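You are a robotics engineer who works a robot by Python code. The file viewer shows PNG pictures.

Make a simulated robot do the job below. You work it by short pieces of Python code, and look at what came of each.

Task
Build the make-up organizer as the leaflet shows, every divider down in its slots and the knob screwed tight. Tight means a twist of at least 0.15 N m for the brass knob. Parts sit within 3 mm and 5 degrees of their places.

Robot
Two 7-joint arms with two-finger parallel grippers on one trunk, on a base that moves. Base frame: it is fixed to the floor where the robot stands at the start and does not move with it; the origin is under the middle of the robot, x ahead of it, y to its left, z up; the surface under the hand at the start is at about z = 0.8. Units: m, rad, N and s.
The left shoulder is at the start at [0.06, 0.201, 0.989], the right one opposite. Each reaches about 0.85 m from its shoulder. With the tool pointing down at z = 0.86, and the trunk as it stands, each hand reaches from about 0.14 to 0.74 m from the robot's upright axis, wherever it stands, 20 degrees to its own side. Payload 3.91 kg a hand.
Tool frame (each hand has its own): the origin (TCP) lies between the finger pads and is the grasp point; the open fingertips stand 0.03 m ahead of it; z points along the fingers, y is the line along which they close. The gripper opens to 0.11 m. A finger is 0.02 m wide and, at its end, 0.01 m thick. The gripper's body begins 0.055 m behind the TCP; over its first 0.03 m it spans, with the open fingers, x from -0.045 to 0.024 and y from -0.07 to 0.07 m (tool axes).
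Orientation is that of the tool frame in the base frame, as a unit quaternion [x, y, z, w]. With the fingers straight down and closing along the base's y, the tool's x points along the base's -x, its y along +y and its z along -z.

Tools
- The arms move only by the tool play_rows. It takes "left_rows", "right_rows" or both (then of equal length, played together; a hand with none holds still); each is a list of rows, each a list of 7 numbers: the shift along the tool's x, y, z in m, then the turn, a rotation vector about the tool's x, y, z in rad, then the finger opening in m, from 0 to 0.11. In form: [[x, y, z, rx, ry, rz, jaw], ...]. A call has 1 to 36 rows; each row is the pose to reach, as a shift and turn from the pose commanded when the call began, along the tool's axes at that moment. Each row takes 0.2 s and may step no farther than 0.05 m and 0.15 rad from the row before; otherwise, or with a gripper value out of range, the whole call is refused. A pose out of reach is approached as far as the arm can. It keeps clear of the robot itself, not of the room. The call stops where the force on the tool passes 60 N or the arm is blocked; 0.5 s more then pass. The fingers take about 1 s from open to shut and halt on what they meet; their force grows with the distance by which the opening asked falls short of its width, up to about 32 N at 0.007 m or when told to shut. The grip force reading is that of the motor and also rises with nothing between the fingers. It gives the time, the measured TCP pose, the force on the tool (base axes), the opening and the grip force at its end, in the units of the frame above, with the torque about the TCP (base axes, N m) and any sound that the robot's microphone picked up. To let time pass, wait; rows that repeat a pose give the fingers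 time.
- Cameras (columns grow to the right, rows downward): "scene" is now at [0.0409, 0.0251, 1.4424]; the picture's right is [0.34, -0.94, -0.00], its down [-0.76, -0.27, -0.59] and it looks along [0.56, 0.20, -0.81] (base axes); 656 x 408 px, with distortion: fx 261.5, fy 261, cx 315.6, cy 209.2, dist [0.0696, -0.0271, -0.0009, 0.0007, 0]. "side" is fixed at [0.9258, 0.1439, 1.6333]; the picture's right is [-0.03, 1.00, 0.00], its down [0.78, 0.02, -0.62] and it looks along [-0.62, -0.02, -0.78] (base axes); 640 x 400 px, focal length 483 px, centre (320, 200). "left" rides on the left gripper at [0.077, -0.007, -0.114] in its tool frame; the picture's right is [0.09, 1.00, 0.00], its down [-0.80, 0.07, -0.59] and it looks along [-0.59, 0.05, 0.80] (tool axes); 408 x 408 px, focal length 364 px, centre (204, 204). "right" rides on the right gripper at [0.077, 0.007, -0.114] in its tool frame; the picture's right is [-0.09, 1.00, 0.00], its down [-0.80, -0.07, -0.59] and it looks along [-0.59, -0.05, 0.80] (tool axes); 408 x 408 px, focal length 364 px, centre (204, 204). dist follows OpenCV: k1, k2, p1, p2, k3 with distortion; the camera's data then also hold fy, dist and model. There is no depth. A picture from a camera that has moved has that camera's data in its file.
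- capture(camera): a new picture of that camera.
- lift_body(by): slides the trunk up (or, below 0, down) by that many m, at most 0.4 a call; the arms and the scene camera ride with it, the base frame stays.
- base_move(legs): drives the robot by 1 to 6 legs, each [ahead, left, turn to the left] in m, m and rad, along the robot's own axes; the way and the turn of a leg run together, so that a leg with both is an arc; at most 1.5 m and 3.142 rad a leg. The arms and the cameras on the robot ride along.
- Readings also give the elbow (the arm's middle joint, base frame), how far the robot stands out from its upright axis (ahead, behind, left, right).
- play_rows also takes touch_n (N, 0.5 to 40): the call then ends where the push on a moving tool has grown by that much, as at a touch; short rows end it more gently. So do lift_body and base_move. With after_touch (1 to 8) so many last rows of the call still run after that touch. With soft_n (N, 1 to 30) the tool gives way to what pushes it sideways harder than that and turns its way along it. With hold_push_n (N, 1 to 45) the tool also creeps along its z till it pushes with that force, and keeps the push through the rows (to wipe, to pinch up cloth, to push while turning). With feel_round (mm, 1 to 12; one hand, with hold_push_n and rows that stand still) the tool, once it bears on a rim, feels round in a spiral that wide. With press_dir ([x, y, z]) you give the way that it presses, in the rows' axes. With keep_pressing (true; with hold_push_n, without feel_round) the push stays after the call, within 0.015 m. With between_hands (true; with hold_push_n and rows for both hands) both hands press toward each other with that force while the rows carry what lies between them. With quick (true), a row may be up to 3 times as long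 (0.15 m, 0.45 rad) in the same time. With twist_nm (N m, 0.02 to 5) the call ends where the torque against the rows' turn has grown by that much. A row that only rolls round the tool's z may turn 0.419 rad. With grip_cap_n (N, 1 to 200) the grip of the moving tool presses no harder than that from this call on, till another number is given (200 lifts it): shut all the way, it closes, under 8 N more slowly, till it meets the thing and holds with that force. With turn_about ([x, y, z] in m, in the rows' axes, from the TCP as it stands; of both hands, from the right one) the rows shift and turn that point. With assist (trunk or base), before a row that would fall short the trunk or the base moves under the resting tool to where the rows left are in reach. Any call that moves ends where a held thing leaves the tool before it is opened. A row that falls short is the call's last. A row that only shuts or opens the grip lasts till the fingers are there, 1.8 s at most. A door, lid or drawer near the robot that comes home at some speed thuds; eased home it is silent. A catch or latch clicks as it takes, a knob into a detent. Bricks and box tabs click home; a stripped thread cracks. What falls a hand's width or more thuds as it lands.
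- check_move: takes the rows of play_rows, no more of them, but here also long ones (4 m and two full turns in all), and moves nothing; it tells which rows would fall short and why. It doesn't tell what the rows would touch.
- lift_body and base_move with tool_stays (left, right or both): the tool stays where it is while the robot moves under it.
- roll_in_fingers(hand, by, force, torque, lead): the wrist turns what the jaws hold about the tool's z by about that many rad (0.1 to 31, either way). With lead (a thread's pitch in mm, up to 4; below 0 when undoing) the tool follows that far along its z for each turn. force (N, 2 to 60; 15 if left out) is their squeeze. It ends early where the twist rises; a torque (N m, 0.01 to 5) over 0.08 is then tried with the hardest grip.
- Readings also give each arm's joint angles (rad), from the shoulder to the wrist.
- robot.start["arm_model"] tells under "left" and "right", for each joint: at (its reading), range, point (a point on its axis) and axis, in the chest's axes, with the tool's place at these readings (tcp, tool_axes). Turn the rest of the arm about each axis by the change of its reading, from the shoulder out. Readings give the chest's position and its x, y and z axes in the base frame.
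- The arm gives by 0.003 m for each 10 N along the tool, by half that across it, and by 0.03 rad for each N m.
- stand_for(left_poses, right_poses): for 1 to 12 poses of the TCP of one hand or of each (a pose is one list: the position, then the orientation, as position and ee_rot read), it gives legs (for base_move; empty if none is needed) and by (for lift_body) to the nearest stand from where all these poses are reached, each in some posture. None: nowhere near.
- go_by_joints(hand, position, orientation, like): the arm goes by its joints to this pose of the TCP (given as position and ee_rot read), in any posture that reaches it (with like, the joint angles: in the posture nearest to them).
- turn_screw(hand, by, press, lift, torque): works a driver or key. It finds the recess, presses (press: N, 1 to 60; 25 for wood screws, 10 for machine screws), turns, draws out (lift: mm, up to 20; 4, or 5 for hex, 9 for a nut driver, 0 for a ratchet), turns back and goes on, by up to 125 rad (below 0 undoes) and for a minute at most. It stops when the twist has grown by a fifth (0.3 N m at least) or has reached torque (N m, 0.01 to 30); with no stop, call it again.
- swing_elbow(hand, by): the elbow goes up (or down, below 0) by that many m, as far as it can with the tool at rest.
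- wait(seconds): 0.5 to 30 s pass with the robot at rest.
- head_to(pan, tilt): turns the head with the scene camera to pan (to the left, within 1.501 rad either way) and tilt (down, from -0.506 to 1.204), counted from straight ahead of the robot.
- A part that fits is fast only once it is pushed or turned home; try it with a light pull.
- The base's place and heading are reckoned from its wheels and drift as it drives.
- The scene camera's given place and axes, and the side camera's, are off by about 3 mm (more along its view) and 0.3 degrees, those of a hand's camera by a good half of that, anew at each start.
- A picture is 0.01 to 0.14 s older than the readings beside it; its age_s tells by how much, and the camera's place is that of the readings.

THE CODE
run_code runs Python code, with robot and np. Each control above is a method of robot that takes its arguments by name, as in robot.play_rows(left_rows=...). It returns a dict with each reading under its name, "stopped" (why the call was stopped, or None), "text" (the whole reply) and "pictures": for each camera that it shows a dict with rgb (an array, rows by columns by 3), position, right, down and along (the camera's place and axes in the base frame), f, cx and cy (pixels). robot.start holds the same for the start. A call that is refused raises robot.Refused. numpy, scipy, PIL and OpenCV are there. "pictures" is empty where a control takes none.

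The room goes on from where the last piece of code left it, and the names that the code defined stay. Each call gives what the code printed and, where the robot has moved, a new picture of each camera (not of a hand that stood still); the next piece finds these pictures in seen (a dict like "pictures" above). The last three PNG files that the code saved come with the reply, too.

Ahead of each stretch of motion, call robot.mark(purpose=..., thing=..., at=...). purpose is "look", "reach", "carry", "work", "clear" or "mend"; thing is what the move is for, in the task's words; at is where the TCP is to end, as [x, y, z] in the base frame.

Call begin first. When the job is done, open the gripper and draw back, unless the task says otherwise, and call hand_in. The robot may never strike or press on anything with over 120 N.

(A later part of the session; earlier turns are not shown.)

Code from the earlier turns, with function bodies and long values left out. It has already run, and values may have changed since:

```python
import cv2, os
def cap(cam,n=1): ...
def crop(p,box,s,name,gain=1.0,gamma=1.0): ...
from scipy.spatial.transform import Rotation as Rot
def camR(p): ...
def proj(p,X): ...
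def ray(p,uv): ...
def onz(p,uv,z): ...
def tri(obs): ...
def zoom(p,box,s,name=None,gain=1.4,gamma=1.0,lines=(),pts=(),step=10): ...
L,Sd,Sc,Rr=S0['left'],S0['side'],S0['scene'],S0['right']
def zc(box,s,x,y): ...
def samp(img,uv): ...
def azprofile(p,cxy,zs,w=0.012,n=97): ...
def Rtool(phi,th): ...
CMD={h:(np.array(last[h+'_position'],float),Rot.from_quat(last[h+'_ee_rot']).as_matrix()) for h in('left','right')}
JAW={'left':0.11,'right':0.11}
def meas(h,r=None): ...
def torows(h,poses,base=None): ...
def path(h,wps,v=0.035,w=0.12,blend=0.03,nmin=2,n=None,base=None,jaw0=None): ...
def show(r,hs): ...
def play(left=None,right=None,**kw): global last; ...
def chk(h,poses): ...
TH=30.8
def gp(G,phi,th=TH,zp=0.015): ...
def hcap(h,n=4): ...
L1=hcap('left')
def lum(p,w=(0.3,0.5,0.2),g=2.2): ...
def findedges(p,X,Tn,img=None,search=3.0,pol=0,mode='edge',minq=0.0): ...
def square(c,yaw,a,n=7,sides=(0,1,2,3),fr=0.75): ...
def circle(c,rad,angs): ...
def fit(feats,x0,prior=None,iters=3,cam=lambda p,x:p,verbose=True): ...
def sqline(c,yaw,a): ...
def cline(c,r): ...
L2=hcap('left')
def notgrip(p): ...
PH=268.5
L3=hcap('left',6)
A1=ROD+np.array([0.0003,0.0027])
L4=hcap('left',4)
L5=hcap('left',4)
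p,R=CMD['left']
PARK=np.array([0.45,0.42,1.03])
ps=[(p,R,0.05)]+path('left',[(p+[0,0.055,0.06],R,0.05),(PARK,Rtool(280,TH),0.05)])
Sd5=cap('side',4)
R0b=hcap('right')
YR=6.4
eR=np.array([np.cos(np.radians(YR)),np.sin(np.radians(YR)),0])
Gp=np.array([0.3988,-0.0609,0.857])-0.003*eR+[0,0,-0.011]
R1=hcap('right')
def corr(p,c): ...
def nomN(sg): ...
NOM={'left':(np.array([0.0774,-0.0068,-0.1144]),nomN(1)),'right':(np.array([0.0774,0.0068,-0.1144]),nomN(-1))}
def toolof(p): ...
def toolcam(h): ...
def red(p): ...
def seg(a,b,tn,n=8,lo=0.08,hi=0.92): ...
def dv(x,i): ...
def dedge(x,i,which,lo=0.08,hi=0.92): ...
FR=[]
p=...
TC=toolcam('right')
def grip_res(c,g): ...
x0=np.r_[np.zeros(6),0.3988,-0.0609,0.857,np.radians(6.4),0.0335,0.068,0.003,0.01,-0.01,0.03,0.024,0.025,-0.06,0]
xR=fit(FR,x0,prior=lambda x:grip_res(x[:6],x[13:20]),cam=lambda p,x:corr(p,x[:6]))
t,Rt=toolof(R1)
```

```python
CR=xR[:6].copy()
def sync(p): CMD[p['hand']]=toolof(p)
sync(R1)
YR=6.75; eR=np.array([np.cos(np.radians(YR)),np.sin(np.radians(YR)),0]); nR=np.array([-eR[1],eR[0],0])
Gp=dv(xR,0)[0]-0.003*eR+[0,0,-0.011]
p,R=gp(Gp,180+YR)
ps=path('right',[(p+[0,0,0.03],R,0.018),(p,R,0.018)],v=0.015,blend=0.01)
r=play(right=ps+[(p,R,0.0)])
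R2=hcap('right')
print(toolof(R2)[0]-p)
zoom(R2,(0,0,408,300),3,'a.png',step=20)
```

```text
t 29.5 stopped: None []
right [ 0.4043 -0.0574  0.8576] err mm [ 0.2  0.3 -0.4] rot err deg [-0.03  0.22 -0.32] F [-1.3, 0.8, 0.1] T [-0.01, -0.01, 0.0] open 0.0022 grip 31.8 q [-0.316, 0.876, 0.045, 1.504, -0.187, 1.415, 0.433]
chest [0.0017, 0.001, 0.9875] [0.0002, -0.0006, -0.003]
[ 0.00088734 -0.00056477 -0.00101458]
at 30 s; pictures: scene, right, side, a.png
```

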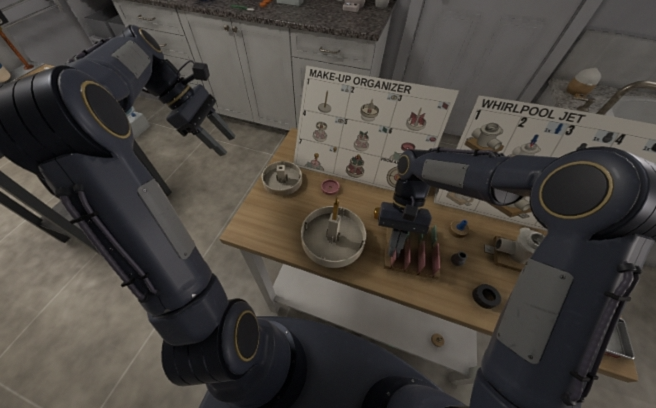

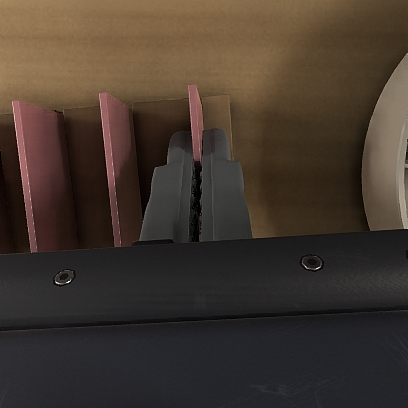

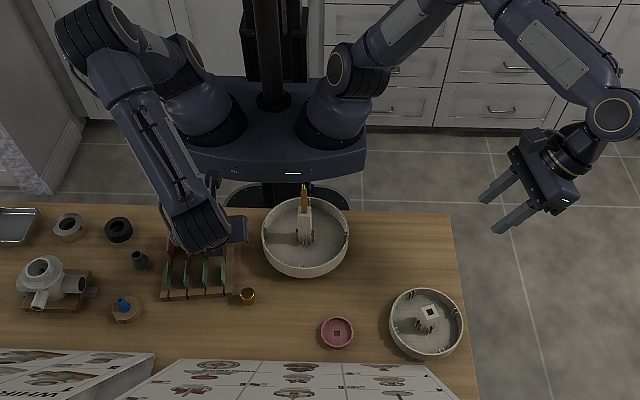

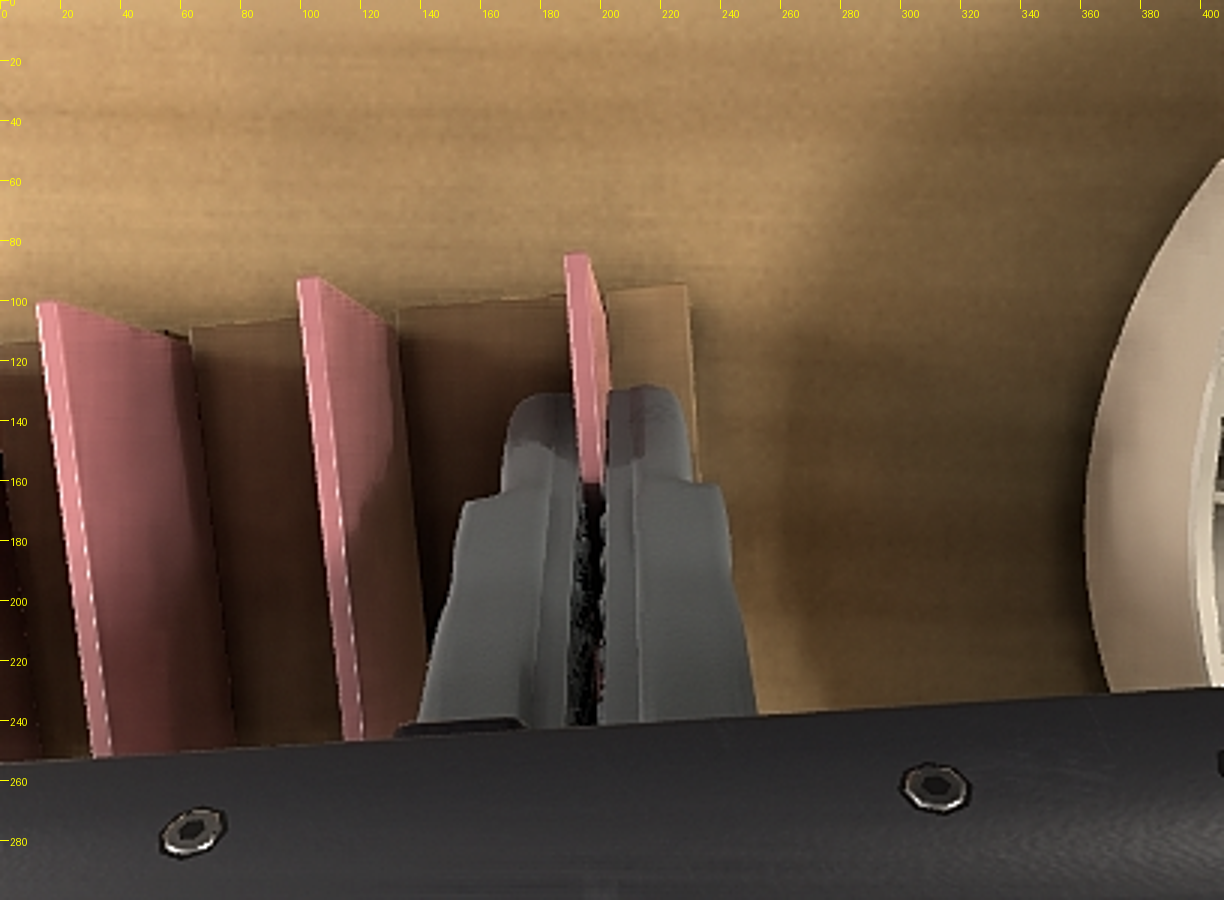

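```python
FR2=list(FR[:-1])
im=red(R2)
for i in(1,2):
    for w in '-n': FR2.append((R2,(lambda x,i=i,w=w:dedge(x,i,w,0.05,0.75)),dict(img=im,pol=-1,search=4)))
zoom(R2,(170,75,240,170),11,'a.png',lines=[])
xR=fit(FR2,xR,prior=lambda x:grip_res(x[:6],x[13:20]),cam=lambda p,x:corr(p,x[:6]))
print(np.round(xR*1000,2),np.degrees(xR[9]))
CR=xR[:6].copy()
for p in (R1,R2):
    q=corr(p,CR)
    a=np.arange(215,310,3)
    print(fit([(q,lambda x:circle([x[0],x[1],0.861],0.0812,a),dict(mode='ridge',search=6,mask=notgrip(p)))],[0.39,0.101]))
q=corr(R1,CR)
zoom(q,(320,30,408,240),5,'b.png',lines=[cline([0.39,0.101,0.861],0.0812),cline([0.39,0.101,0.8175],0.0825)])
zoom(Sd5,(255,175,355,285),9,'c.png')
```

```text
[]
[ 1.310000e+00  3.700000e-01 -2.000000e-02 -6.300000e-01  1.940000e+00
  1.000000e-02  3.977201e+04  8.774440e+03 -1.205480e+03  2.014310e+03
  4.808000e+01  2.891450e+03 -6.170680e+03  9.680000e+00 -9.550000e+00
  3.016000e+01  2.376000e+01  2.481000e+01 -6.410000e+01  5.600000e-01] 115.41148107512524
[(14, 0.23, 1.12)]
[0.38674914 0.09992839]
[]
[0.39  0.101]
at 30 s; pictures: a.png, b.png, c.png
```

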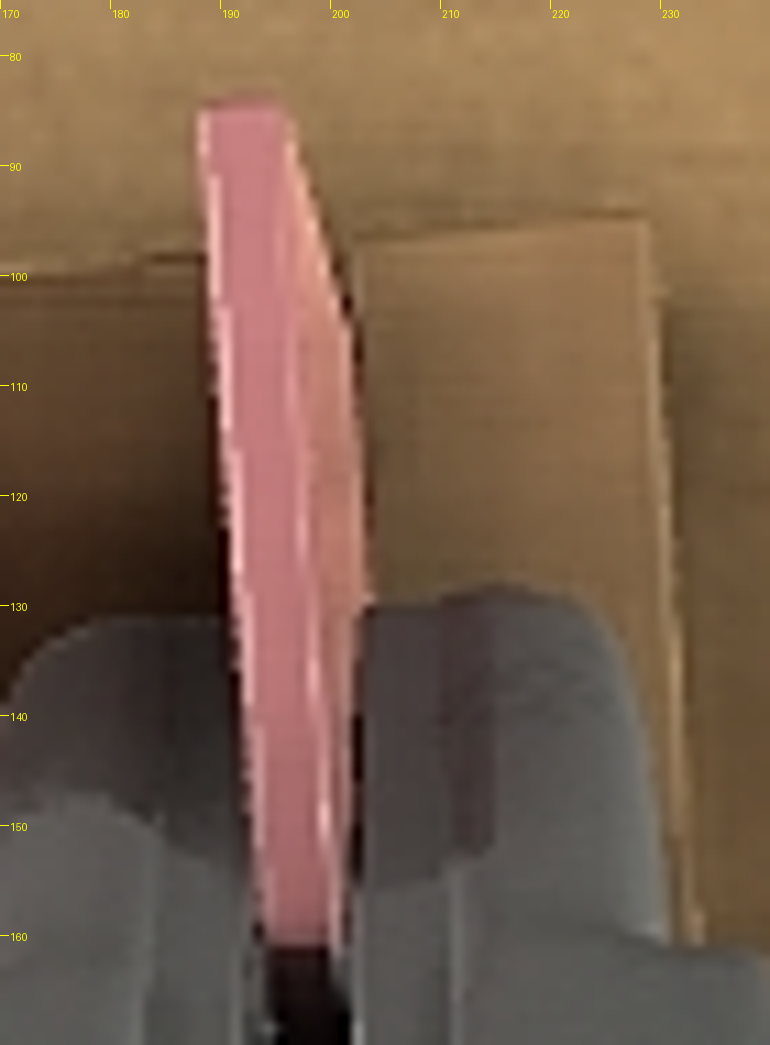

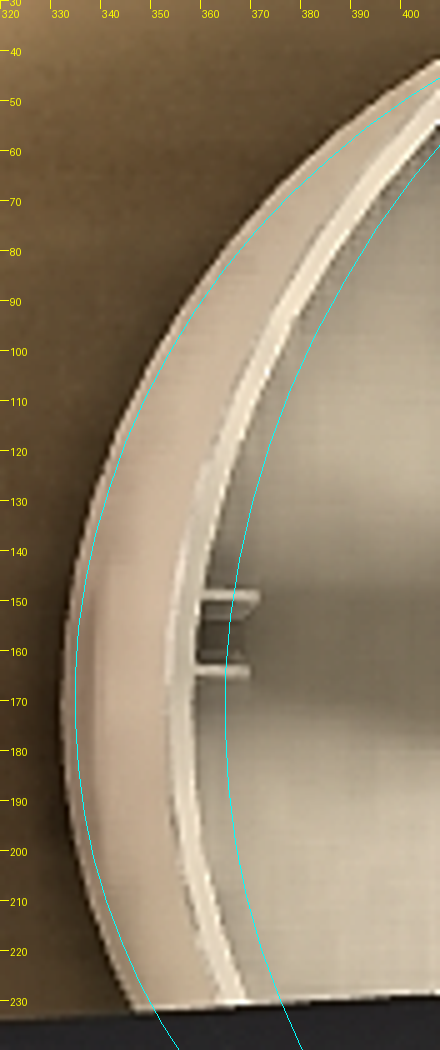

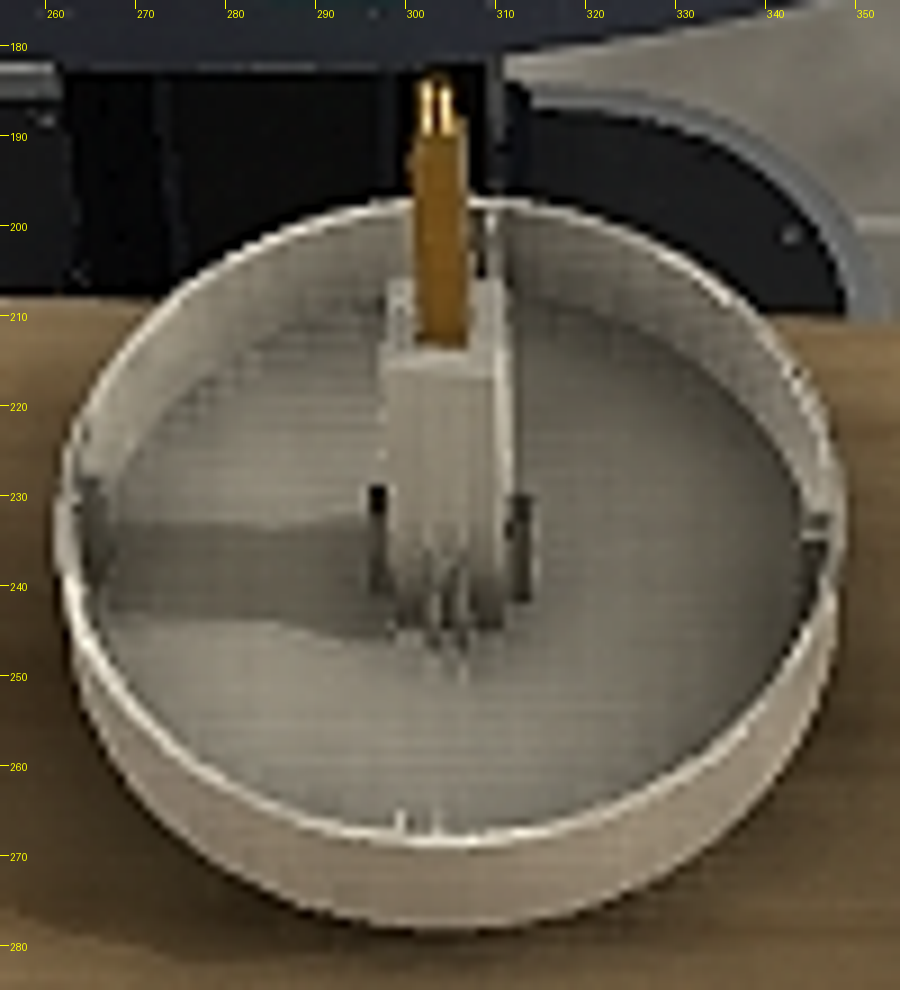

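```python
from scipy.sparse import lil_matrix
class BA:
    def __init__(s): s.v={}; s.pr={}; s.F=[]; s.P=[]; s.views={}; s.X=[]
    def par(s,n,val,sig=None,mean=None):
        s.v[n]=np.atleast_1d(np.array(val,float))
        if sig is not None: s.pr[n]=(s.v[n].copy() if mean is None else np.array(mean,float),np.array(sig,float))
    def view(s,n,p,c,sig=(2e-4,6e-4)):
        s.views[n]=(p,c); s.par('v'+n,np.zeros(6),[sig[0]]*3+[sig[1]]*3)
    def cam(s,n,v=None):
        v=s.v if v is None else v; p,c=s.views[n]; return corr({k:p[k] for k in p if k!='rgbx'},v[c]+v['v'+n])
    def edge(s,vn,fn,sig=0.4,**kw): s.F.append(dict(vn=vn,fn=fn,sig=sig,kw=kw,ob=None))
    def point(s,vn,fn,uv,sig=0.4): s.P.append((vn,fn,np.array(uv,float),sig))
    def detect(s,new=False,search=None):
        for f in s.F:
            if new and f['ob'] is not None: continue
            kw=dict(f['kw']); msk=kw.pop('mask',None)
            if search: kw['search']=min(search,kw.get('search',3))
            X,Tn=f['fn'](s.v); m,n,ok,q=findedges(s.cam(f['vn']),X,Tn,**kw)
            if msk is not None: ok&=msk(m)
            f['ob']=(m,n,ok)
    def blocks(s):
        B=[]
        for f in s.F:
            m,n,ok=f['ob']
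            if ok.sum(): B.append(lambda v,f=f,m=m,n=n,ok=ok:((proj(s.cam(f['vn'],v),f['fn'](v)[0][:,0])-m)*n).sum(1)[ok]/f['sig'])
        for vn,fn,uv,sig in s.P: B.append(lambda v,vn=vn,fn=fn,uv=uv,sig=sig:(proj(s.cam(vn,v),fn(v))[0]-uv)/sig)
        return B+list(s.X)
    def solve(s,it=4):
        class Tr(dict):
            def __init__(t,d): super().__init__(d); t.used=set()
            def __getitem__(t,k): t.used.add(k); return super().__getitem__(k)
        names=list(s.v); off=dict(zip(names,np.cumsum([0]+[len(s.v[n]) for n in names]))); N=sum(len(a) for a in s.v.values())
        B=s.blocks()
        for _ in range(it):
            H=np.eye(N)*1/0.05**2; g=np.zeros(N)
            for b in B:
                t=Tr(s.v); r=b(t); w=1/(1+(r/2)**2); idx=[];J=[]
                for n in t.used:
                    for k in range(len(s.v[n])):
                        v=dict(s.v); a=v[n].copy(); a[k]+=1e-6; v[n]=a; J.append((b(v)-r)/1e-6); idx.append(off[n]+k)
                J=np.array(J); H[np.ix_(idx,idx)]+=(J*w)@J.T; g[idx]+=(J*w)@r
            for n,(m,sg) in s.pr.items():
                i=off[n]+np.arange(len(m)); H[i,i]+=1/sg**2; g[i]+=(s.v[n]-m)/sg**2
            d=-np.linalg.solve(H,g)
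            for n in names: s.v[n]=s.v[n]+d[off[n]:off[n]+len(s.v[n])]
        sd=np.sqrt(np.diag(np.linalg.inv(H))); s.sd={n:sd[off[n]:off[n]+len(s.v[n])] for n in names}
    def run(s):
        s.detect(new=True); s.solve(3); s.detect(search=2); s.solve(2)
    def report(s,names=None,views=None):
        for n in names or s.v: print(n,np.round(s.v[n]*1000,2),'+-',np.round(s.sd[n]*1000,2))
        out={}
        for f in s.F:
            m,n,ok=f['ob']
            if ok.sum() and (views is None or f['vn'] in views):
                r=((proj(s.cam(f['vn']),f['fn'](s.v)[0][:,0])-m)*n).sum(1)[ok]; out.setdefault(f['vn'],[]).append('%d:%.2f/%.2f'%(len(r),r.mean(),r.std()))
        for vn,fn,uv,sig in s.P:
            if views is None or vn in views: out.setdefault(vn,[]).append(str(np.round(proj(s.cam(vn),fn(s.v))[0]-uv,1)))
        for k in out: print(k,' '.join(out[k]))
np.set_printoptions(suppress=True,linewidth=200)
B=BA()
for c in('CL','CR'): B.par(c,np.zeros(6),[0.0013]*3+[0.003]*3)
B.par('fing',[0.01,-0.01,0.03,0.0],[5e-4,5e-4,1e-3,5e-4]); B.par('screw',[0.024,0.025,-0.064],[1e-3,0.01,0.01])
B.view('TR',toolcam('right'),'CR',(2e-4,1e-4)); B.view('TL',toolcam('left'),'CL',(2e-4,1e-4))
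def ftip(op,sy,sx): return lambda v:[v['fing'][sx],sy*(op/2+v['fing'][3]),v['fing'][2]]
for op,sy,sx,uv in[(0.1102,1,0,(329.3,120.2)),(0.1102,1,1,(324.0,159.5)),(0.1102,-1,0,(72.0,141.0)),(0.1102,-1,1,(84,178)),(0.0178,-1,0,(176.3,132.2)),(0.0178,1,0,(220.3,128.7))]: B.point('TR',ftip(op,sy,sx),uv)
for op,sy,sx,uv in[(0.11,-1,0,(75.0,117.6)),(0.11,-1,1,(80.3,157)),(0.0549,-1,0,(141.4,123.2)),(0.0549,1,0,(274.2,134.3)),(0.0549,1,1,(266,173.5))]: B.point('TL',ftip(op,sy,sx),uv,0.5)
for vn,sy,uv in[('TR',-1,(64.7,277.2)),('TR',1,(312,262.5)),('TL',-1,(90,262.8)),('TL',1,(346.2,278.6))]: B.point(vn,lambda v,sy=sy:v['screw']*[1,sy,1],uv,0.5)
for n,p in(('L',L),('L1',L1),('L2',L2),('L5',L5)): B.view(n,p,'CL')
for n,p in(('Rr',Rr),('R1',R1),('R2',R2)): B.view(n,p,'CR')
B.par('rack',[0.3995,-0.0595,0.8565,np.radians(6.6),0.0338]); B.par('pink',[0.068,0.003],[0.002,1e-4])
def xx(v): return np.r_[np.zeros(6),v['rack'],v['pink']]
for n,p in(('Rr',Rr),('R1',R1),('R2',R2)):
    im=red(p)
    for i in (range(4) if n!='R2' else (1,2)):
        for w in ('-nf' if n!='R2' else '-n'):
            if n=='R1' and i==1 and w=='f': continue
            B.edge(n,(lambda v,i=i,w=w:dedge(xx(v),i,w,0.05,0.8)),img=im,pol=-1,search=6,mask=notgrip(p) if w=='-' else None)
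B.par('big',[0.0818,-0.056,0.012],[0.005,0.01,1e-4])   # rim mid radius, rim below hub top, hub half width
B.par('tA',[0.3844,0.3190,0.8982,np.radians(22.3)]); B.par('tB',[0.3833,0.3183,0.8982,np.radians(22.3)]); B.par('tC',[0.3895,0.100,0.9177,np.radians(-1.5)]); B.par('tD',[0.389,0.099,0.9155,np.radians(-1.5)])
B.X+=[lambda v:(v['tA']-v['tB'])/[1e-3,1e-3,1e-4,0.02],lambda v:(v['tC']-v['tD'])/[4e-4,4e-4,4e-4,0.005]]
def rimf(t,g,yaw0):
    a=[a for a in range(0,360,5) if min((a-yaw0)%90,(yaw0-a)%90)>6]
    return lambda v:circle(v[t][:3]+[0,0,v[g][1]],v[g][0],a)
for n,t,y0 in(('L','tA',22),('L1','tA',22),('L2','tB',22),('L5','tC',-1.5),('R1','tD',-1.5),('R2','tD',-1.5)):
    B.edge(n,rimf(t,'big',y0),mode='ridge',search=3 if n[0]=='L' else 7,mask=notgrip(B.views[n][0]),sig=0.6,img=cv2.GaussianBlur(lum(B.views[n][0]),(0,0),1.0 if n in('L','L1') else 2.0))
for n in('L','L1'): B.edge(n,lambda v:square(v['tA'][:3],v['tA'][3],v['big'][2]),pol=-1,search=3,sig=0.6)
def hubc(t,g,k): return lambda v:sqline(v[t][:3],v[t][3],v[g][2])[k]
for n,t in(('L2','tB'),('L5','tC')):
    for k,uv in[(3,(178.2,128.6)),(2,(245.2,133.8)),(1,(239.5,199.9)),(0,(174.0,195.4))]: B.point(n,hubc(t,'big',k),uv,0.6)
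B.run(); B.run(); B.report()
```

```text
CL [-1.11 -0.08  1.82 -4.06  1.56 -1.63] +- [0.22 0.33 0.55 0.85 0.8  1.45]
CR [ 1.08 -0.14 -0.63 -3.42  3.05  0.67] +- [0.26 0.37 0.54 1.42 1.12 1.16]
fing [ 9.91 -9.41 30.14  0.74] +- [0.26 0.28 0.57 0.12]
screw [ 24.54  24.78 -64.49] +- [0.63 0.3  0.75]
vTR [ 0.04 -0.03 -0.02 -0.   -0.   -0.  ] +- [0.19 0.19 0.19 0.1  0.1  0.1 ]
vTL [-0.04  0.11  0.08 -0.   -0.   -0.  ] +- [0.17 0.18 0.19 0.1  0.1  0.1 ]
vL [ 0.08 -0.02 -0.12  0.19  0.37  0.1 ] +- [0.19 0.19 0.19 0.56 0.56 0.59]
vL1 [-0.02 -0.14  0.23 -0.26 -0.31 -0.04] +- [0.19 0.19 0.18 0.57 0.56 0.6 ]
vL2 [-0.04  0.03 -0.15  0.3  -0.01  0.02] +- [0.2  0.2  0.18 0.57 0.56 0.6 ]
vL5 [ 0.    0.02  0.02 -0.33  0.11 -0.  ] +- [0.19 0.19 0.2  0.57 0.55 0.6 ]
vRr [ 0.19  0.06 -0.08 -0.09  0.45  0.27] +- [0.18 0.19 0.2  0.55 0.53 0.57]
vR1 [-0.21  0.23  0.35 -0.37 -0.22 -0.11] +- [0.15 0.15 0.16 0.55 0.54 0.56]
vR2 [ 0.01 -0.25 -0.25  0.39  0.03 -0.03] +- [0.16 0.16 0.17 0.58 0.57 0.58]
rack [399.83 -58.6  856.52 118.07  34.  ] +- [0.35 0.25 0.65 1.53 0.1 ]
pink [68.33  3.  ] +- [0.2 0.1]
big [ 83.53 -64.46  11.91] +- [0.19 0.57 0.05]
tA [384.84 319.86 899.59 383.76] +- [0.26 0.26 0.71 8.43]
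tB [383.43 318.67 899.55 389.78] +- [0.29 0.33 0.71 6.4 ]
tC [391.49 100.9  920.   -21.55] +- [0.26 0.33 0.71 6.55]
tD [391.47 100.98 919.94 -21.55] +- [0.36 0.4  0.78 8.18]
Rr 8:-0.29/0.45 3:-0.07/0.05 3:0.10/0.00 8:-0.03/0.11 3:0.06/0.05 3:0.00/0.00 8:0.04/0.12 3:-0.17/0.05 3:-0.10/0.00 8:0.04/0.37 3:0.23/0.05 3:0.10/0.00
R1 8:0.07/0.14 3:0.08/0.14 3:-0.06/0.05 2:-0.01/0.10 3:-0.41/0.00 8:0.08/0.17 3:-0.08/0.05 3:0.10/0.08 8:-0.16/0.23 3:0.12/0.09 3:-0.10/0.08 10:0.11/0.18
R2 7:0.02/0.04 3:0.17/0.05 7:0.02/0.19 3:-0.03/0.05 2:-0.37/0.05
L 45:0.08/0.15 26:0.11/0.65
L1 30:-0.17/0.46 28:0.01/0.47
L2 39:0.05/0.25 [0.1 0.2] [-0.2  0.3] [-0.1  0.4] [-0.1  0.4]
L5 38:-0.01/0.25 [ 0.  -0.4] [-0.2 -0.4] [-0.  -0.1] [-0.1 -0.2]
TR [-0.1 -0.1] [0.2 0.2] [-0.4 -0.1] [ 0.  -0.1] [-0.3  0.2] [0.2 0.1] [0.1 0.2] [ 0.1 -0.5]
TL [0.2 0.1] [0.1 1.2] [ 0.2 -0. ] [-0.4 -0.2] [-0.8 -1.1] [0.1 0. ] [0.  0.1]
at 30 s; pictures: none, as the robot has not moved
```

```python
def E(a): return np.array([np.cos(np.radians(a)),np.sin(np.radians(a)),0.])
def XY(c,z): return np.array([c[0],c[1],z])
TY=-1.3; C1=B.v['tD'][:3].copy()
al=TY; Gh=XY(C1+0.047*E(al),0.911)
robot.mark(purpose='carry',thing='first pink divider',at=list(map(float,gp(XY(C1+0.044*E(al),0.867),al+180)[0])))
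p,R=CMD['right']
ps=path('right',[(p+[0,0,0.075],R,0),(*gp((0.44,0.03,0.93),182),0),(*gp(Gh,al+180),0)],v=0.022,blend=0.025)
r=play(right=ps)
R3=hcap('right')
print(toolof(R3)[0]-CMD['right'][0])
zoom(R3,(0,0,408,300),3,'a.png',step=20)
zoom(R3,(140,0,260,140),8,'b.png')
```

```text
t 32.7 stopped: None []
right [0.4454 0.0989 0.922 ] err mm [-0.7 -0.8 -1.9] rot err deg [-0.03  0.05 -0.12] F [-0.2, -0.2, -0.1] T [0.0, 0.03, 0.0] open 0.0022 grip 32.1 q [-0.539, 1.124, 0.086, 0.925, -0.023, 1.716, 0.726]
chest [0.0017, 0.0015, 0.9875] [0.0002, -0.0006, -0.003]
[-0.00105678 -0.00139762 -0.00148141]
at 33 s; pictures: scene, right, side, a.png, b.png
```

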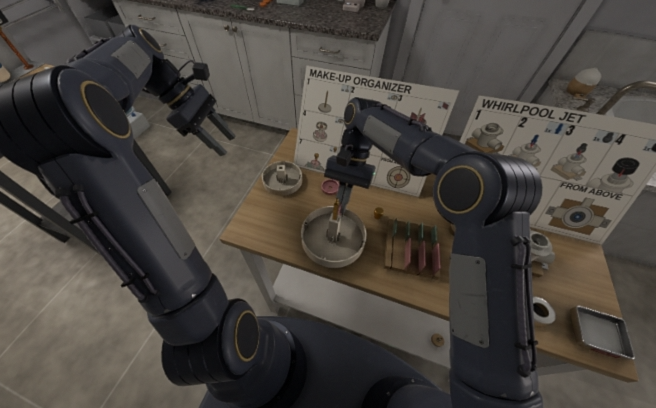

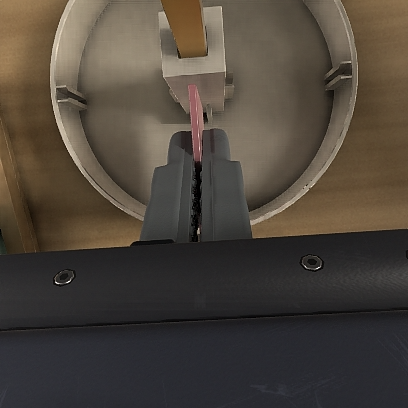

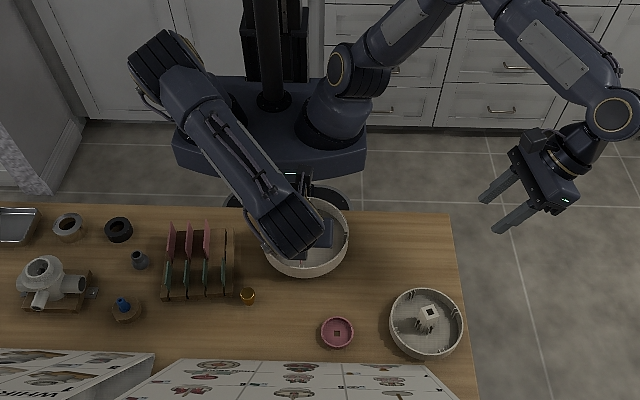

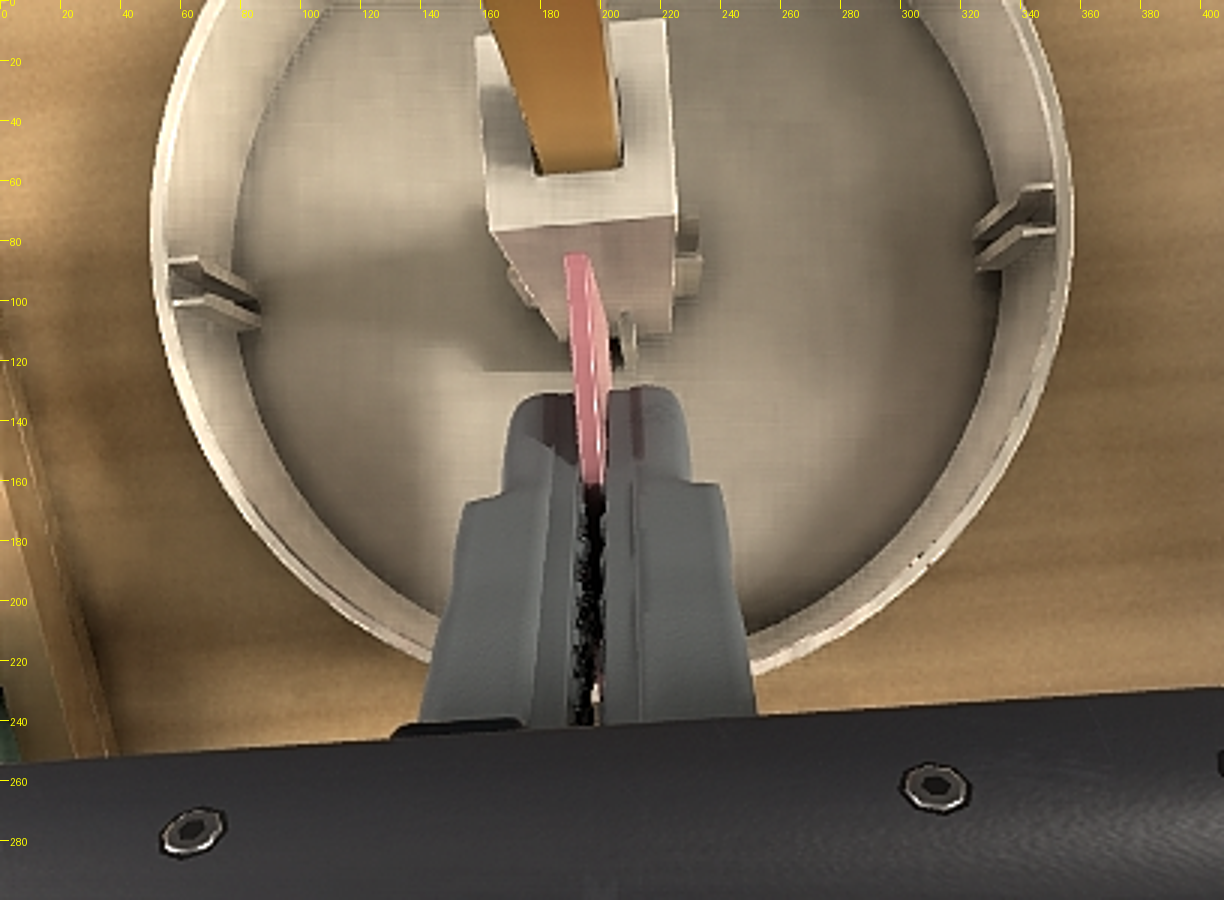

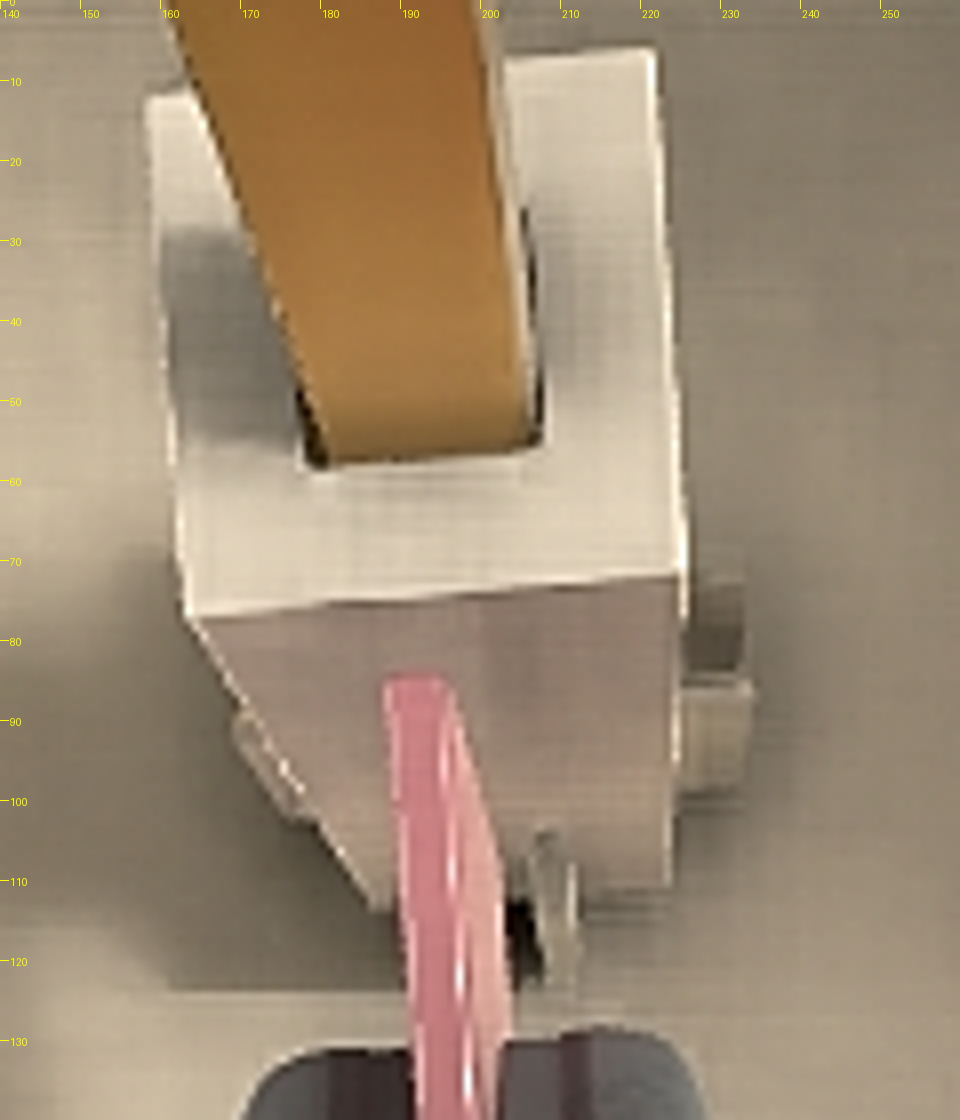

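```python
B.view('R3',R3,'CR')
B.par('big2',[0.0822,0.0848,-0.097,0.0039],[0.003,0.003,0.005,0.001]) # Rin,Rout,floor below hub top, rail top offset
for k,uv in[(3,(163.2,77.2)),(0,(225.2,71.4)),(1,(221.9,5.9)),(2,(158.2,12.2))]: B.point('R3',hubc('tD','big',k),uv,0.4)
for k,uv in[(3,(186.5,113.7)),(0,(224,110.4))]: B.point('R3',lambda v,k=k:hubc('tD','big',k)(v)+[0,0,v['big2'][2]],uv,0.6)
B.edge('R3',rimf('tD','big',-1.3),mode='ridge',search=5,mask=notgrip(R3),sig=1.0,img=cv2.GaussianBlur(lum(R3),(0,0),2.0))
B.run()
def outf(t,g,yaw0):
    a=[a for a in range(0,360,5)]
    return lambda v:circle(v[t][:3]+[0,0,v[g][1]],v[g+'2'][1],a)
def inf(t,g,yaw0):
    a=[a for a in range(0,360,5) if min((a-yaw0)%90,(yaw0-a)%90)>6]
    return lambda v:circle(v[t][:3]+[0,0,v[g][1]],v[g+'2'][0],a)
def railf(t,g,k,s):
    def f(v):
        e=E(np.degrees(v[t][3])+90*k); n=np.array([-e[1],e[0],0]); c=v[t][:3]+[0,0,v[g][1]]+s*v[g+'2'][3]*n
        return seg(c+(v[g+'2'][0]-0.0045)*e,c+(v[g+'2'][0]-0.0015)*e,n,3,0,1)
    return f
def blue(p): return lum(p,(0,0,1))
for n,t,y0 in(('L2','tB',22),('L5','tC',-1.3),('R3','tD',-1.3)):
    p=B.views[n][0]
    B.edge(n,outf(t,'big',y0),pol=-1,search=2,mask=notgrip(p),sig=0.6,img=blue(p))
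    B.edge(n,inf(t,'big',y0),pol=1,search=2,mask=notgrip(p),sig=0.6,minq=0.02)
    for k in range(4):
        for s in(-1,1): B.edge(n,railf(t,'big',k,s),mode='ridge',search=3,mask=notgrip(p),sig=0.6)
B.run(); B.report(['CL','CR','rack','pink','big','big2','tC','tD','vR3','vR2'],['R3','L5'])
def held(vn,uv,top_below_tcp,th=TH):
    """front top corner of the held divider, base frame"""
    q=B.cam(vn); p=B.views[vn][0]; t,R=toolof(corr(p,B.v['v'+vn]))
    X=onz(q,uv,t[2]-top_below_tcp); return X,t,R,R.T@(X-t)
t2=toolof(corr(R2,B.v['vR2']))[0]; dz=t2[2]-B.v['rack'][2]; print('tcp above top',dz)
print(held('R2',(191.9,84.6),dz)[::3], dv(xx(B.v),0)[0]-B.v['pink'][0]/2*eR)
X,t,R,Xt=held('R3',(191.9,84.6),dz); print(X,t,Xt)
e=E(np.degrees(B.v['tD'][3])); n=np.array([-e[1],e[0],0]); d=X-B.v['tD'][:3]
print('radial',d@e,'lateral',d@n,'tool y in slot frame',R[:,1]@e,R[:,1]@n,R[2,1],'tilt',np.degrees(np.arcsin(R[2,0])),np.degrees(np.arcsin(toolof(R2)[1][2,0])))
```

```text
CL [-1.01  0.09  1.97 -3.47  1.49 -1.27] +- [0.21 0.3  0.5  0.75 0.73 1.39]
CR [ 1.25  0.12 -0.71 -2.94  2.53 -0.24] +- [0.23 0.34 0.49 1.13 0.8  1.05]
rack [399.9  -58.59 856.42 118.88  34.05] +- [0.33 0.25 0.62 1.39 0.1 ]
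pink [68.4  3. ] +- [0.2 0.1]
big [ 83.36 -64.7   11.84] +- [0.12 0.34 0.04]
big2 [ 81.84  84.62 -94.73   3.89] +- [0.12 0.13 1.66 0.05]
tC [391.33 101.01 920.51 -24.93] +- [0.26 0.29 0.62 1.77]
tD [390.9  100.89 920.14 -26.21] +- [0.32 0.26 0.61 1.63]
vR3 [ 0.1   0.25 -0.02 -0.26 -0.16 -0.  ] +- [0.18 0.18 0.19 0.56 0.54 0.59]
vR2 [-0.01 -0.33 -0.31  0.49  0.03 -0.01] +- [0.15 0.16 0.17 0.57 0.57 0.58]
L5 38:-0.05/0.28 40:0.05/0.20 23:-0.10/0.45 3:-0.30/0.08 3:-0.34/0.05 3:0.30/0.08 3:0.46/0.05 3:0.07/0.05 3:-0.10/0.05 [ 0.2 -0.3] [-0.2 -0.1] [-0.1  0.1] [-0.2 -0.2]
R3 31:0.18/0.56 35:0.04/0.27 31:-0.11/0.54 3:-0.17/0.05 3:-0.14/0.05 3:0.16/0.05 3:0.22/0.00 [0.3 0.1] [0.9 0.6] [-0.1 -0. ] [-0.  -0.3] [-0.1 -0.1] [-0.4  0.2]
tcp above top 0.0008447238219554398
(array([ 0.36598468, -0.06269186,  0.85641936]), array([ 0.0328667 , -0.00004188,  0.02068404])) [ 0.36593468 -0.06260671  0.85641936]
[0.40656839 0.09926714 0.92160326] [0.44536799 0.09838867 0.92244798] [ 0.03288513 -0.00003857  0.02062671]
radial 0.015704673160637245 lateral -0.0012140350100598156 tool y in slot frame -0.002550090801197836 0.9999956667673904 -0.0014708784276191917 tilt 30.850356057566792 30.908818649511765
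at 33 s; pictures: none, as the robot has not moved
```

```python
def insert(vn,tn,k,X,rin,depth,touch=4,first=0.004):
    p=B.views[vn][0]; t,R=toolof(corr(p,B.v['v'+vn])); CMD['right']=(t,R)
    al=np.degrees(B.v[tn][3])+90*k; th=np.degrees(np.arcsin(R[2,0])) if THG is None else THG
    Rn=Rtool(al+180,th); Xt=R.T@(X-t)
    tn_=XY(B.v[tn][:3]+rin*E(al),X[2])-Rn@Xt
    print('shift mm',np.round((tn_-t)*1000,2),'turn',np.round(np.degrees(Rot.from_matrix(Rn@R.T).as_rotvec()),2))
    ps=[(t+(tn_-t)*0.6-[0,0,first/3],Rn,0),(tn_-[0,0,first],Rn,0)]+[(tn_-[0,0,d],Rn,0) for d in np.arange(first+0.004,depth+0.002,0.004)]
    r=play(right=ps,touch_n=touch)
    CMD['right']=(XY(tn_,r['right_position'][2]),Rn); print('went down',t[2]-r['right_position'][2])
    return r
THG=30.9
r=insert('R3','tD',0,X,0.0127,0.048)
R4=hcap('right'); print(toolof(R4)[0],CMD['right'][0])
zoom(R4,(0,0,408,300),3,'a.png',step=20)
```

```text
shift mm [-2.97  1.19 -0.03] turn [ 0.09  0.05 -0.15]
t 35.7 stopped: None []
right [0.4422 0.1011 0.8758] err mm [-0.2  1.5  1.4] rot err deg [-0.03  0.06  0.09] F [-1.2, -2.0, 3.2] T [-0.04, 0.02, -0.02] open 0.0022 grip 31.9 q [-0.522, 1.176, 0.079, 0.979, -0.031, 1.609, 0.705]
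chest [0.0017, 0.0013, 0.9875] [0.0002, -0.0006, -0.003]
went down 0.04664798199935338
[0.44244953 0.09956623 0.87541086] [0.44239449 0.09958084 0.8758    ]
at 36 s; pictures: scene, right, side, a.png
```

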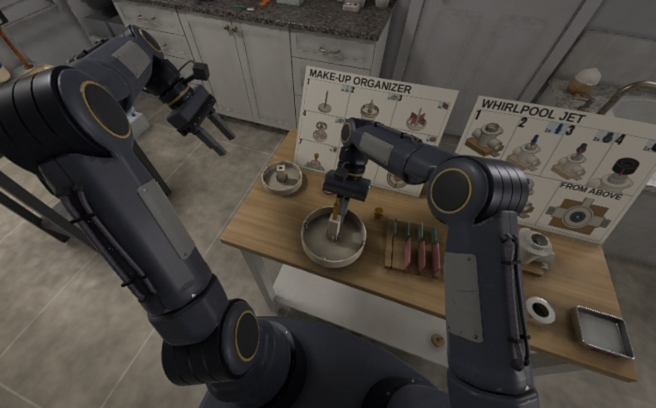

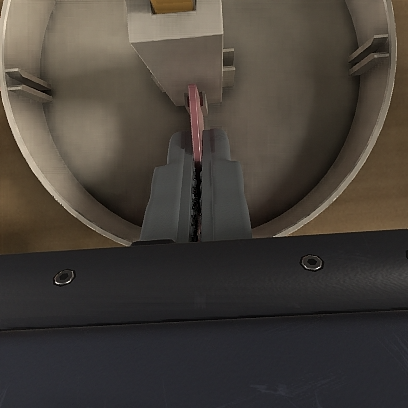

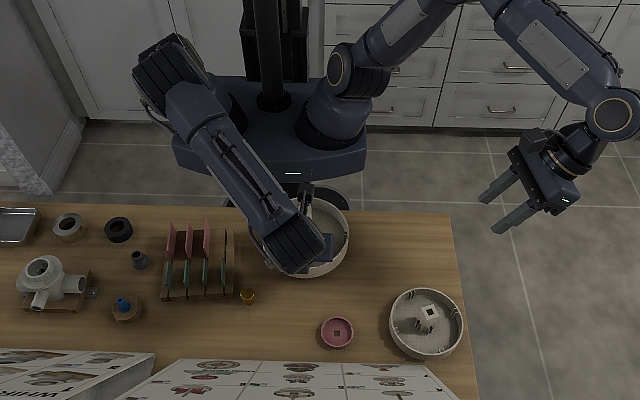

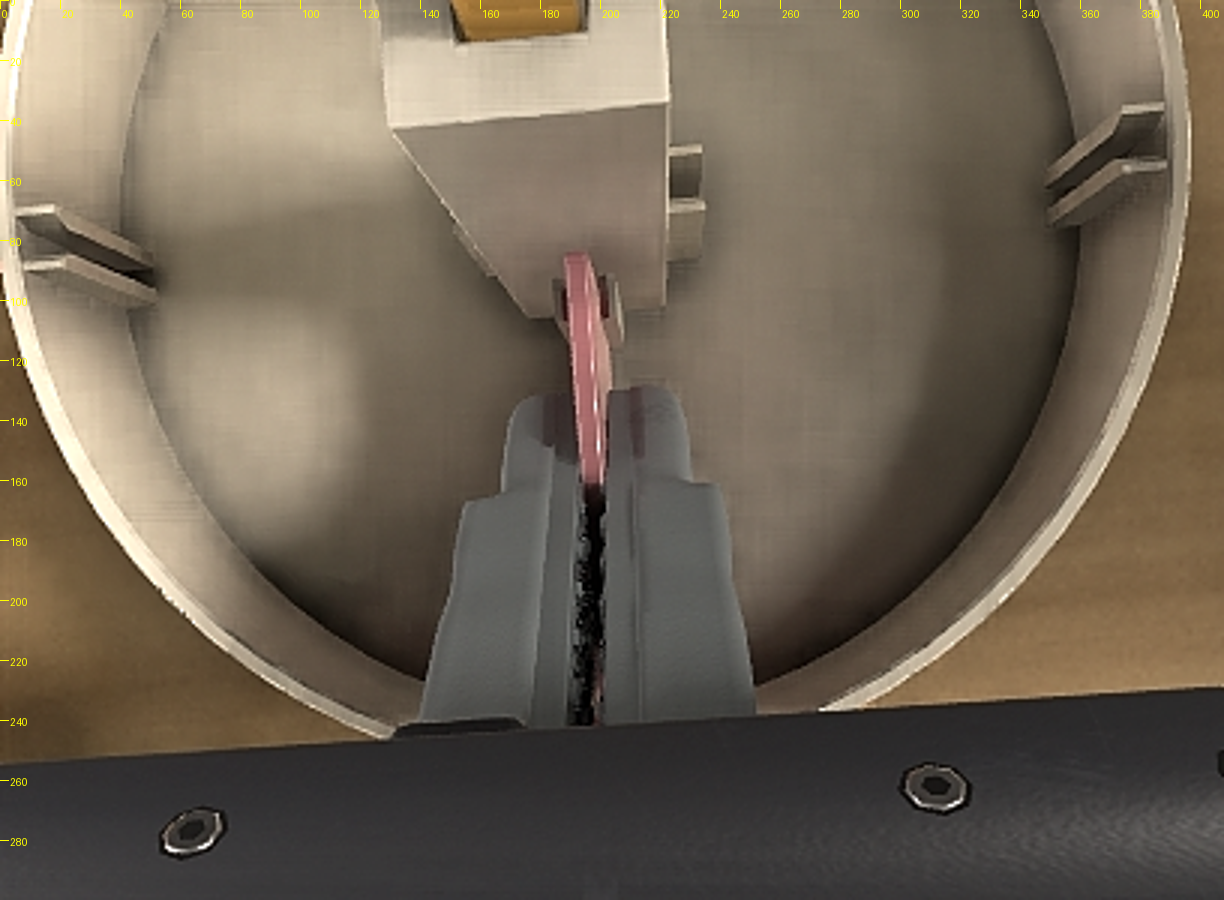

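```python
p,R=CMD['right']; p=XY(p,0.8744); CMD['right']=(p,R)
robot.mark(purpose='work',thing='first pink divider',at=list(map(float,p)))
r=play(right=[(p-[0,0,0.001],R,0),(p-[0,0,0.002],R,0)])
R4b=hcap('right'); print(toolof(R4b)[0])
zoom(R4b,(150,60,250,150),9,'a.png')
```

```text
t 36.3 stopped: None []
right [0.4422 0.1011 0.8757] err mm [-0.2  1.5  3.3] rot err deg [-0.03  0.06  0.09] F [-1.5, -2.5, 7.6] T [-0.02, 0.07, 0.01] open 0.0022 grip 32.4 q [-0.522, 1.178, 0.077, 0.976, -0.031, 1.611, 0.703]
chest [0.0014, 0.0011, 0.9876] [0.0002, -0.0006, -0.003]
[0.44250647 0.09964085 0.87540976]
at 36 s; pictures: scene, side, a.png
```

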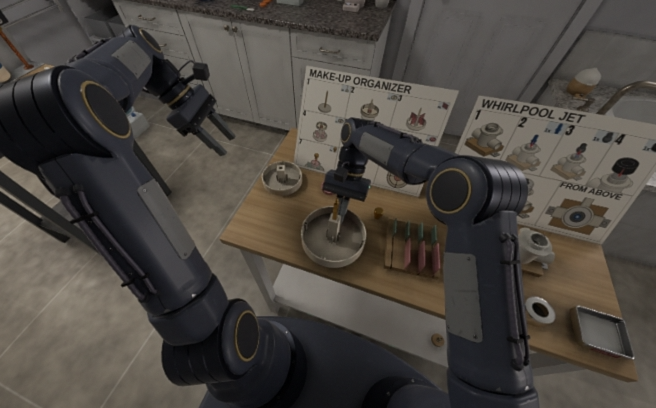

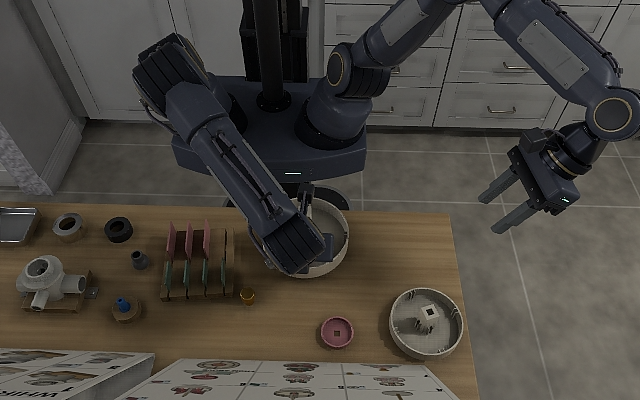

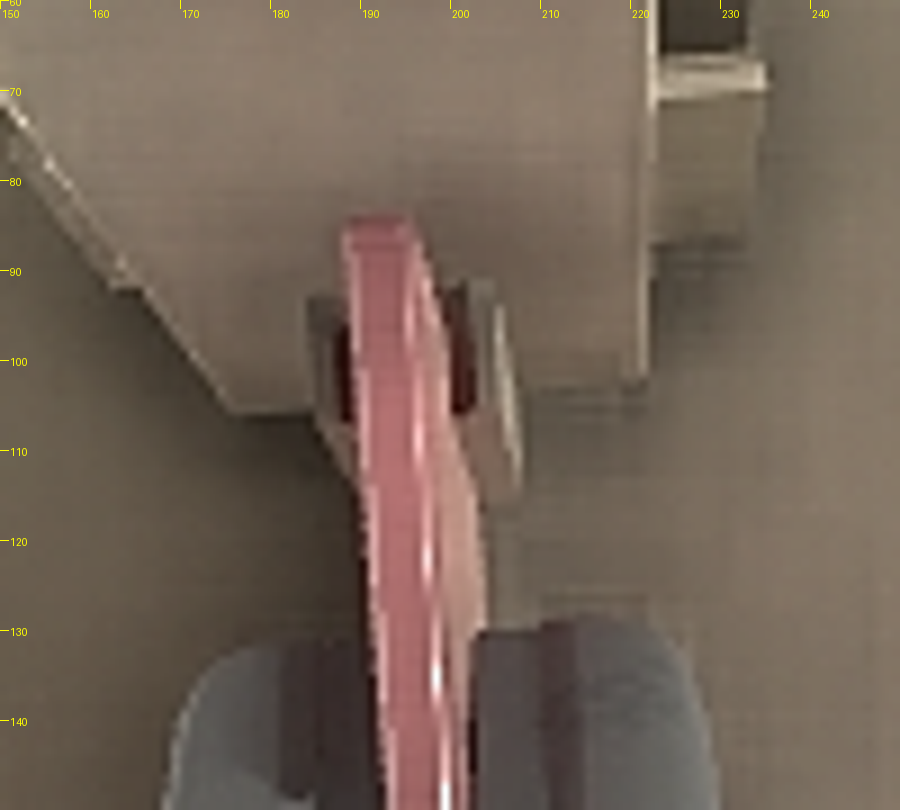

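```python
def rackG(i,col='p'):
    c,e,n=dv(xx(B.v),i)
    return c-0.003*e+[0,0,-0.0115]
def release_to(Gn,phi,name_done,name_next,via=(),up=0.05,hover=0.04,th=TH):
    p,R=CMD['right']
    robot.mark(purpose='clear',thing=name_done,at=list(map(float,p+[0,0,up])))
    play(right=[(p+[0,0,0.002],R,0.018)])
    robot.mark(purpose='reach',thing=name_next,at=list(map(float,gp(Gn,phi,th)[0])))
    out=-XY(R[:,2],0); out/=np.linalg.norm(out)
    ps=path('right',[(p+[0,0,up]+0.012*out,R,0.018)]+list(via)+[(*gp(Gn+[0,0,hover],phi,th),0.018)],v=0.025,blend=0.025)
    print(len(ps)); return play(right=ps)
YR=np.degrees(B.v['rack'][3])
r=release_to(rackG(1),180+YR,'first pink divider','second pink divider',via=[(*gp(rackG(1)+[0.005,0.02,0.07],180+YR),0.018)])
R5=hcap('right'); Sd6=cap('side',3)
def fitdiv(p,c0,L_,yaw,sides='-nf',search=6):
    q=corr(p,B.v['CR']); im=red(p) if L_>0.06 else lum(p,(0,0.3,1))
    f=lambda y:np.r_[np.zeros(6),y[0],y[1],c0[2],y[2],0,L_,0.003]
    y=fit([(q,(lambda y,w=w:dedge(f(y),0,w)),dict(img=im,pol=-1,search=search)) for w in sides],[c0[0],c0[1],yaw],prior=lambda y:[(y[2]-yaw)/0.02,(y[0]-c0[0])/0.02,(y[1]-c0[1])/0.02])
    print('divider off by',np.round((y[:2]-c0[:2])*1000,2),'yaw',np.degrees(y[2]),'hand off',np.round((toolof(p)[0]-CMD['right'][0])*1000,2))
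    c,e,n=dv(f(y),0); zoom(q,(130,90,290,250),6,'a.png',lines=[[c+a*L_/2*e+b*0.0015*n for a,b in[(-1,-1),(1,-1),(1,1),(-1,1),(-1,-1)]]])
    return c,e
cd,ed=fitdiv(R5,dv(xx(B.v),1)[0],B.v['pink'][0],B.v['rack'][3])
zoom(Sd6,(255,175,355,285),9,'c.png')
```

```text
t 37.2 stopped: None []
right [0.4423 0.1009 0.8745] err mm [-0.1  1.3  0.1] rot err deg [-0.03  0.06  0.09] F [0.2, 0.6, 0.4] T [0.02, -0.01, -0.02] open 0.0181 grip 0.1 q [-0.522, 1.178, 0.077, 0.979, -0.031, 1.609, 0.705]
chest [0.0017, 0.0014, 0.9874] [0.0002, -0.0006, -0.003]
13
t 40.2 stopped: None []
right [ 0.4099 -0.0914  0.8992] err mm [1.3 0.4 1.4] rot err deg [ 0.18  0.12 -0.08] F [-0.2, -0.2, -0.4] T [0.0, -0.01, -0.02] open 0.0181 grip 0.1 q [-0.293, 0.773, 0.021, 1.501, -0.188, 1.513, 0.365]
chest [0.0016, 0.0009, 0.9875] [0.0002, -0.0006, -0.003]
[(8, -0.01, 0.19), (3, -0.84, 0.13), (3, -1.19, 0.08)]
divider off by [-0.91  1.45] yaw 6.768735914432857 hand off [0.05 0.9  0.68]
at 40 s; pictures: scene, right, side, a.png, c.png
```

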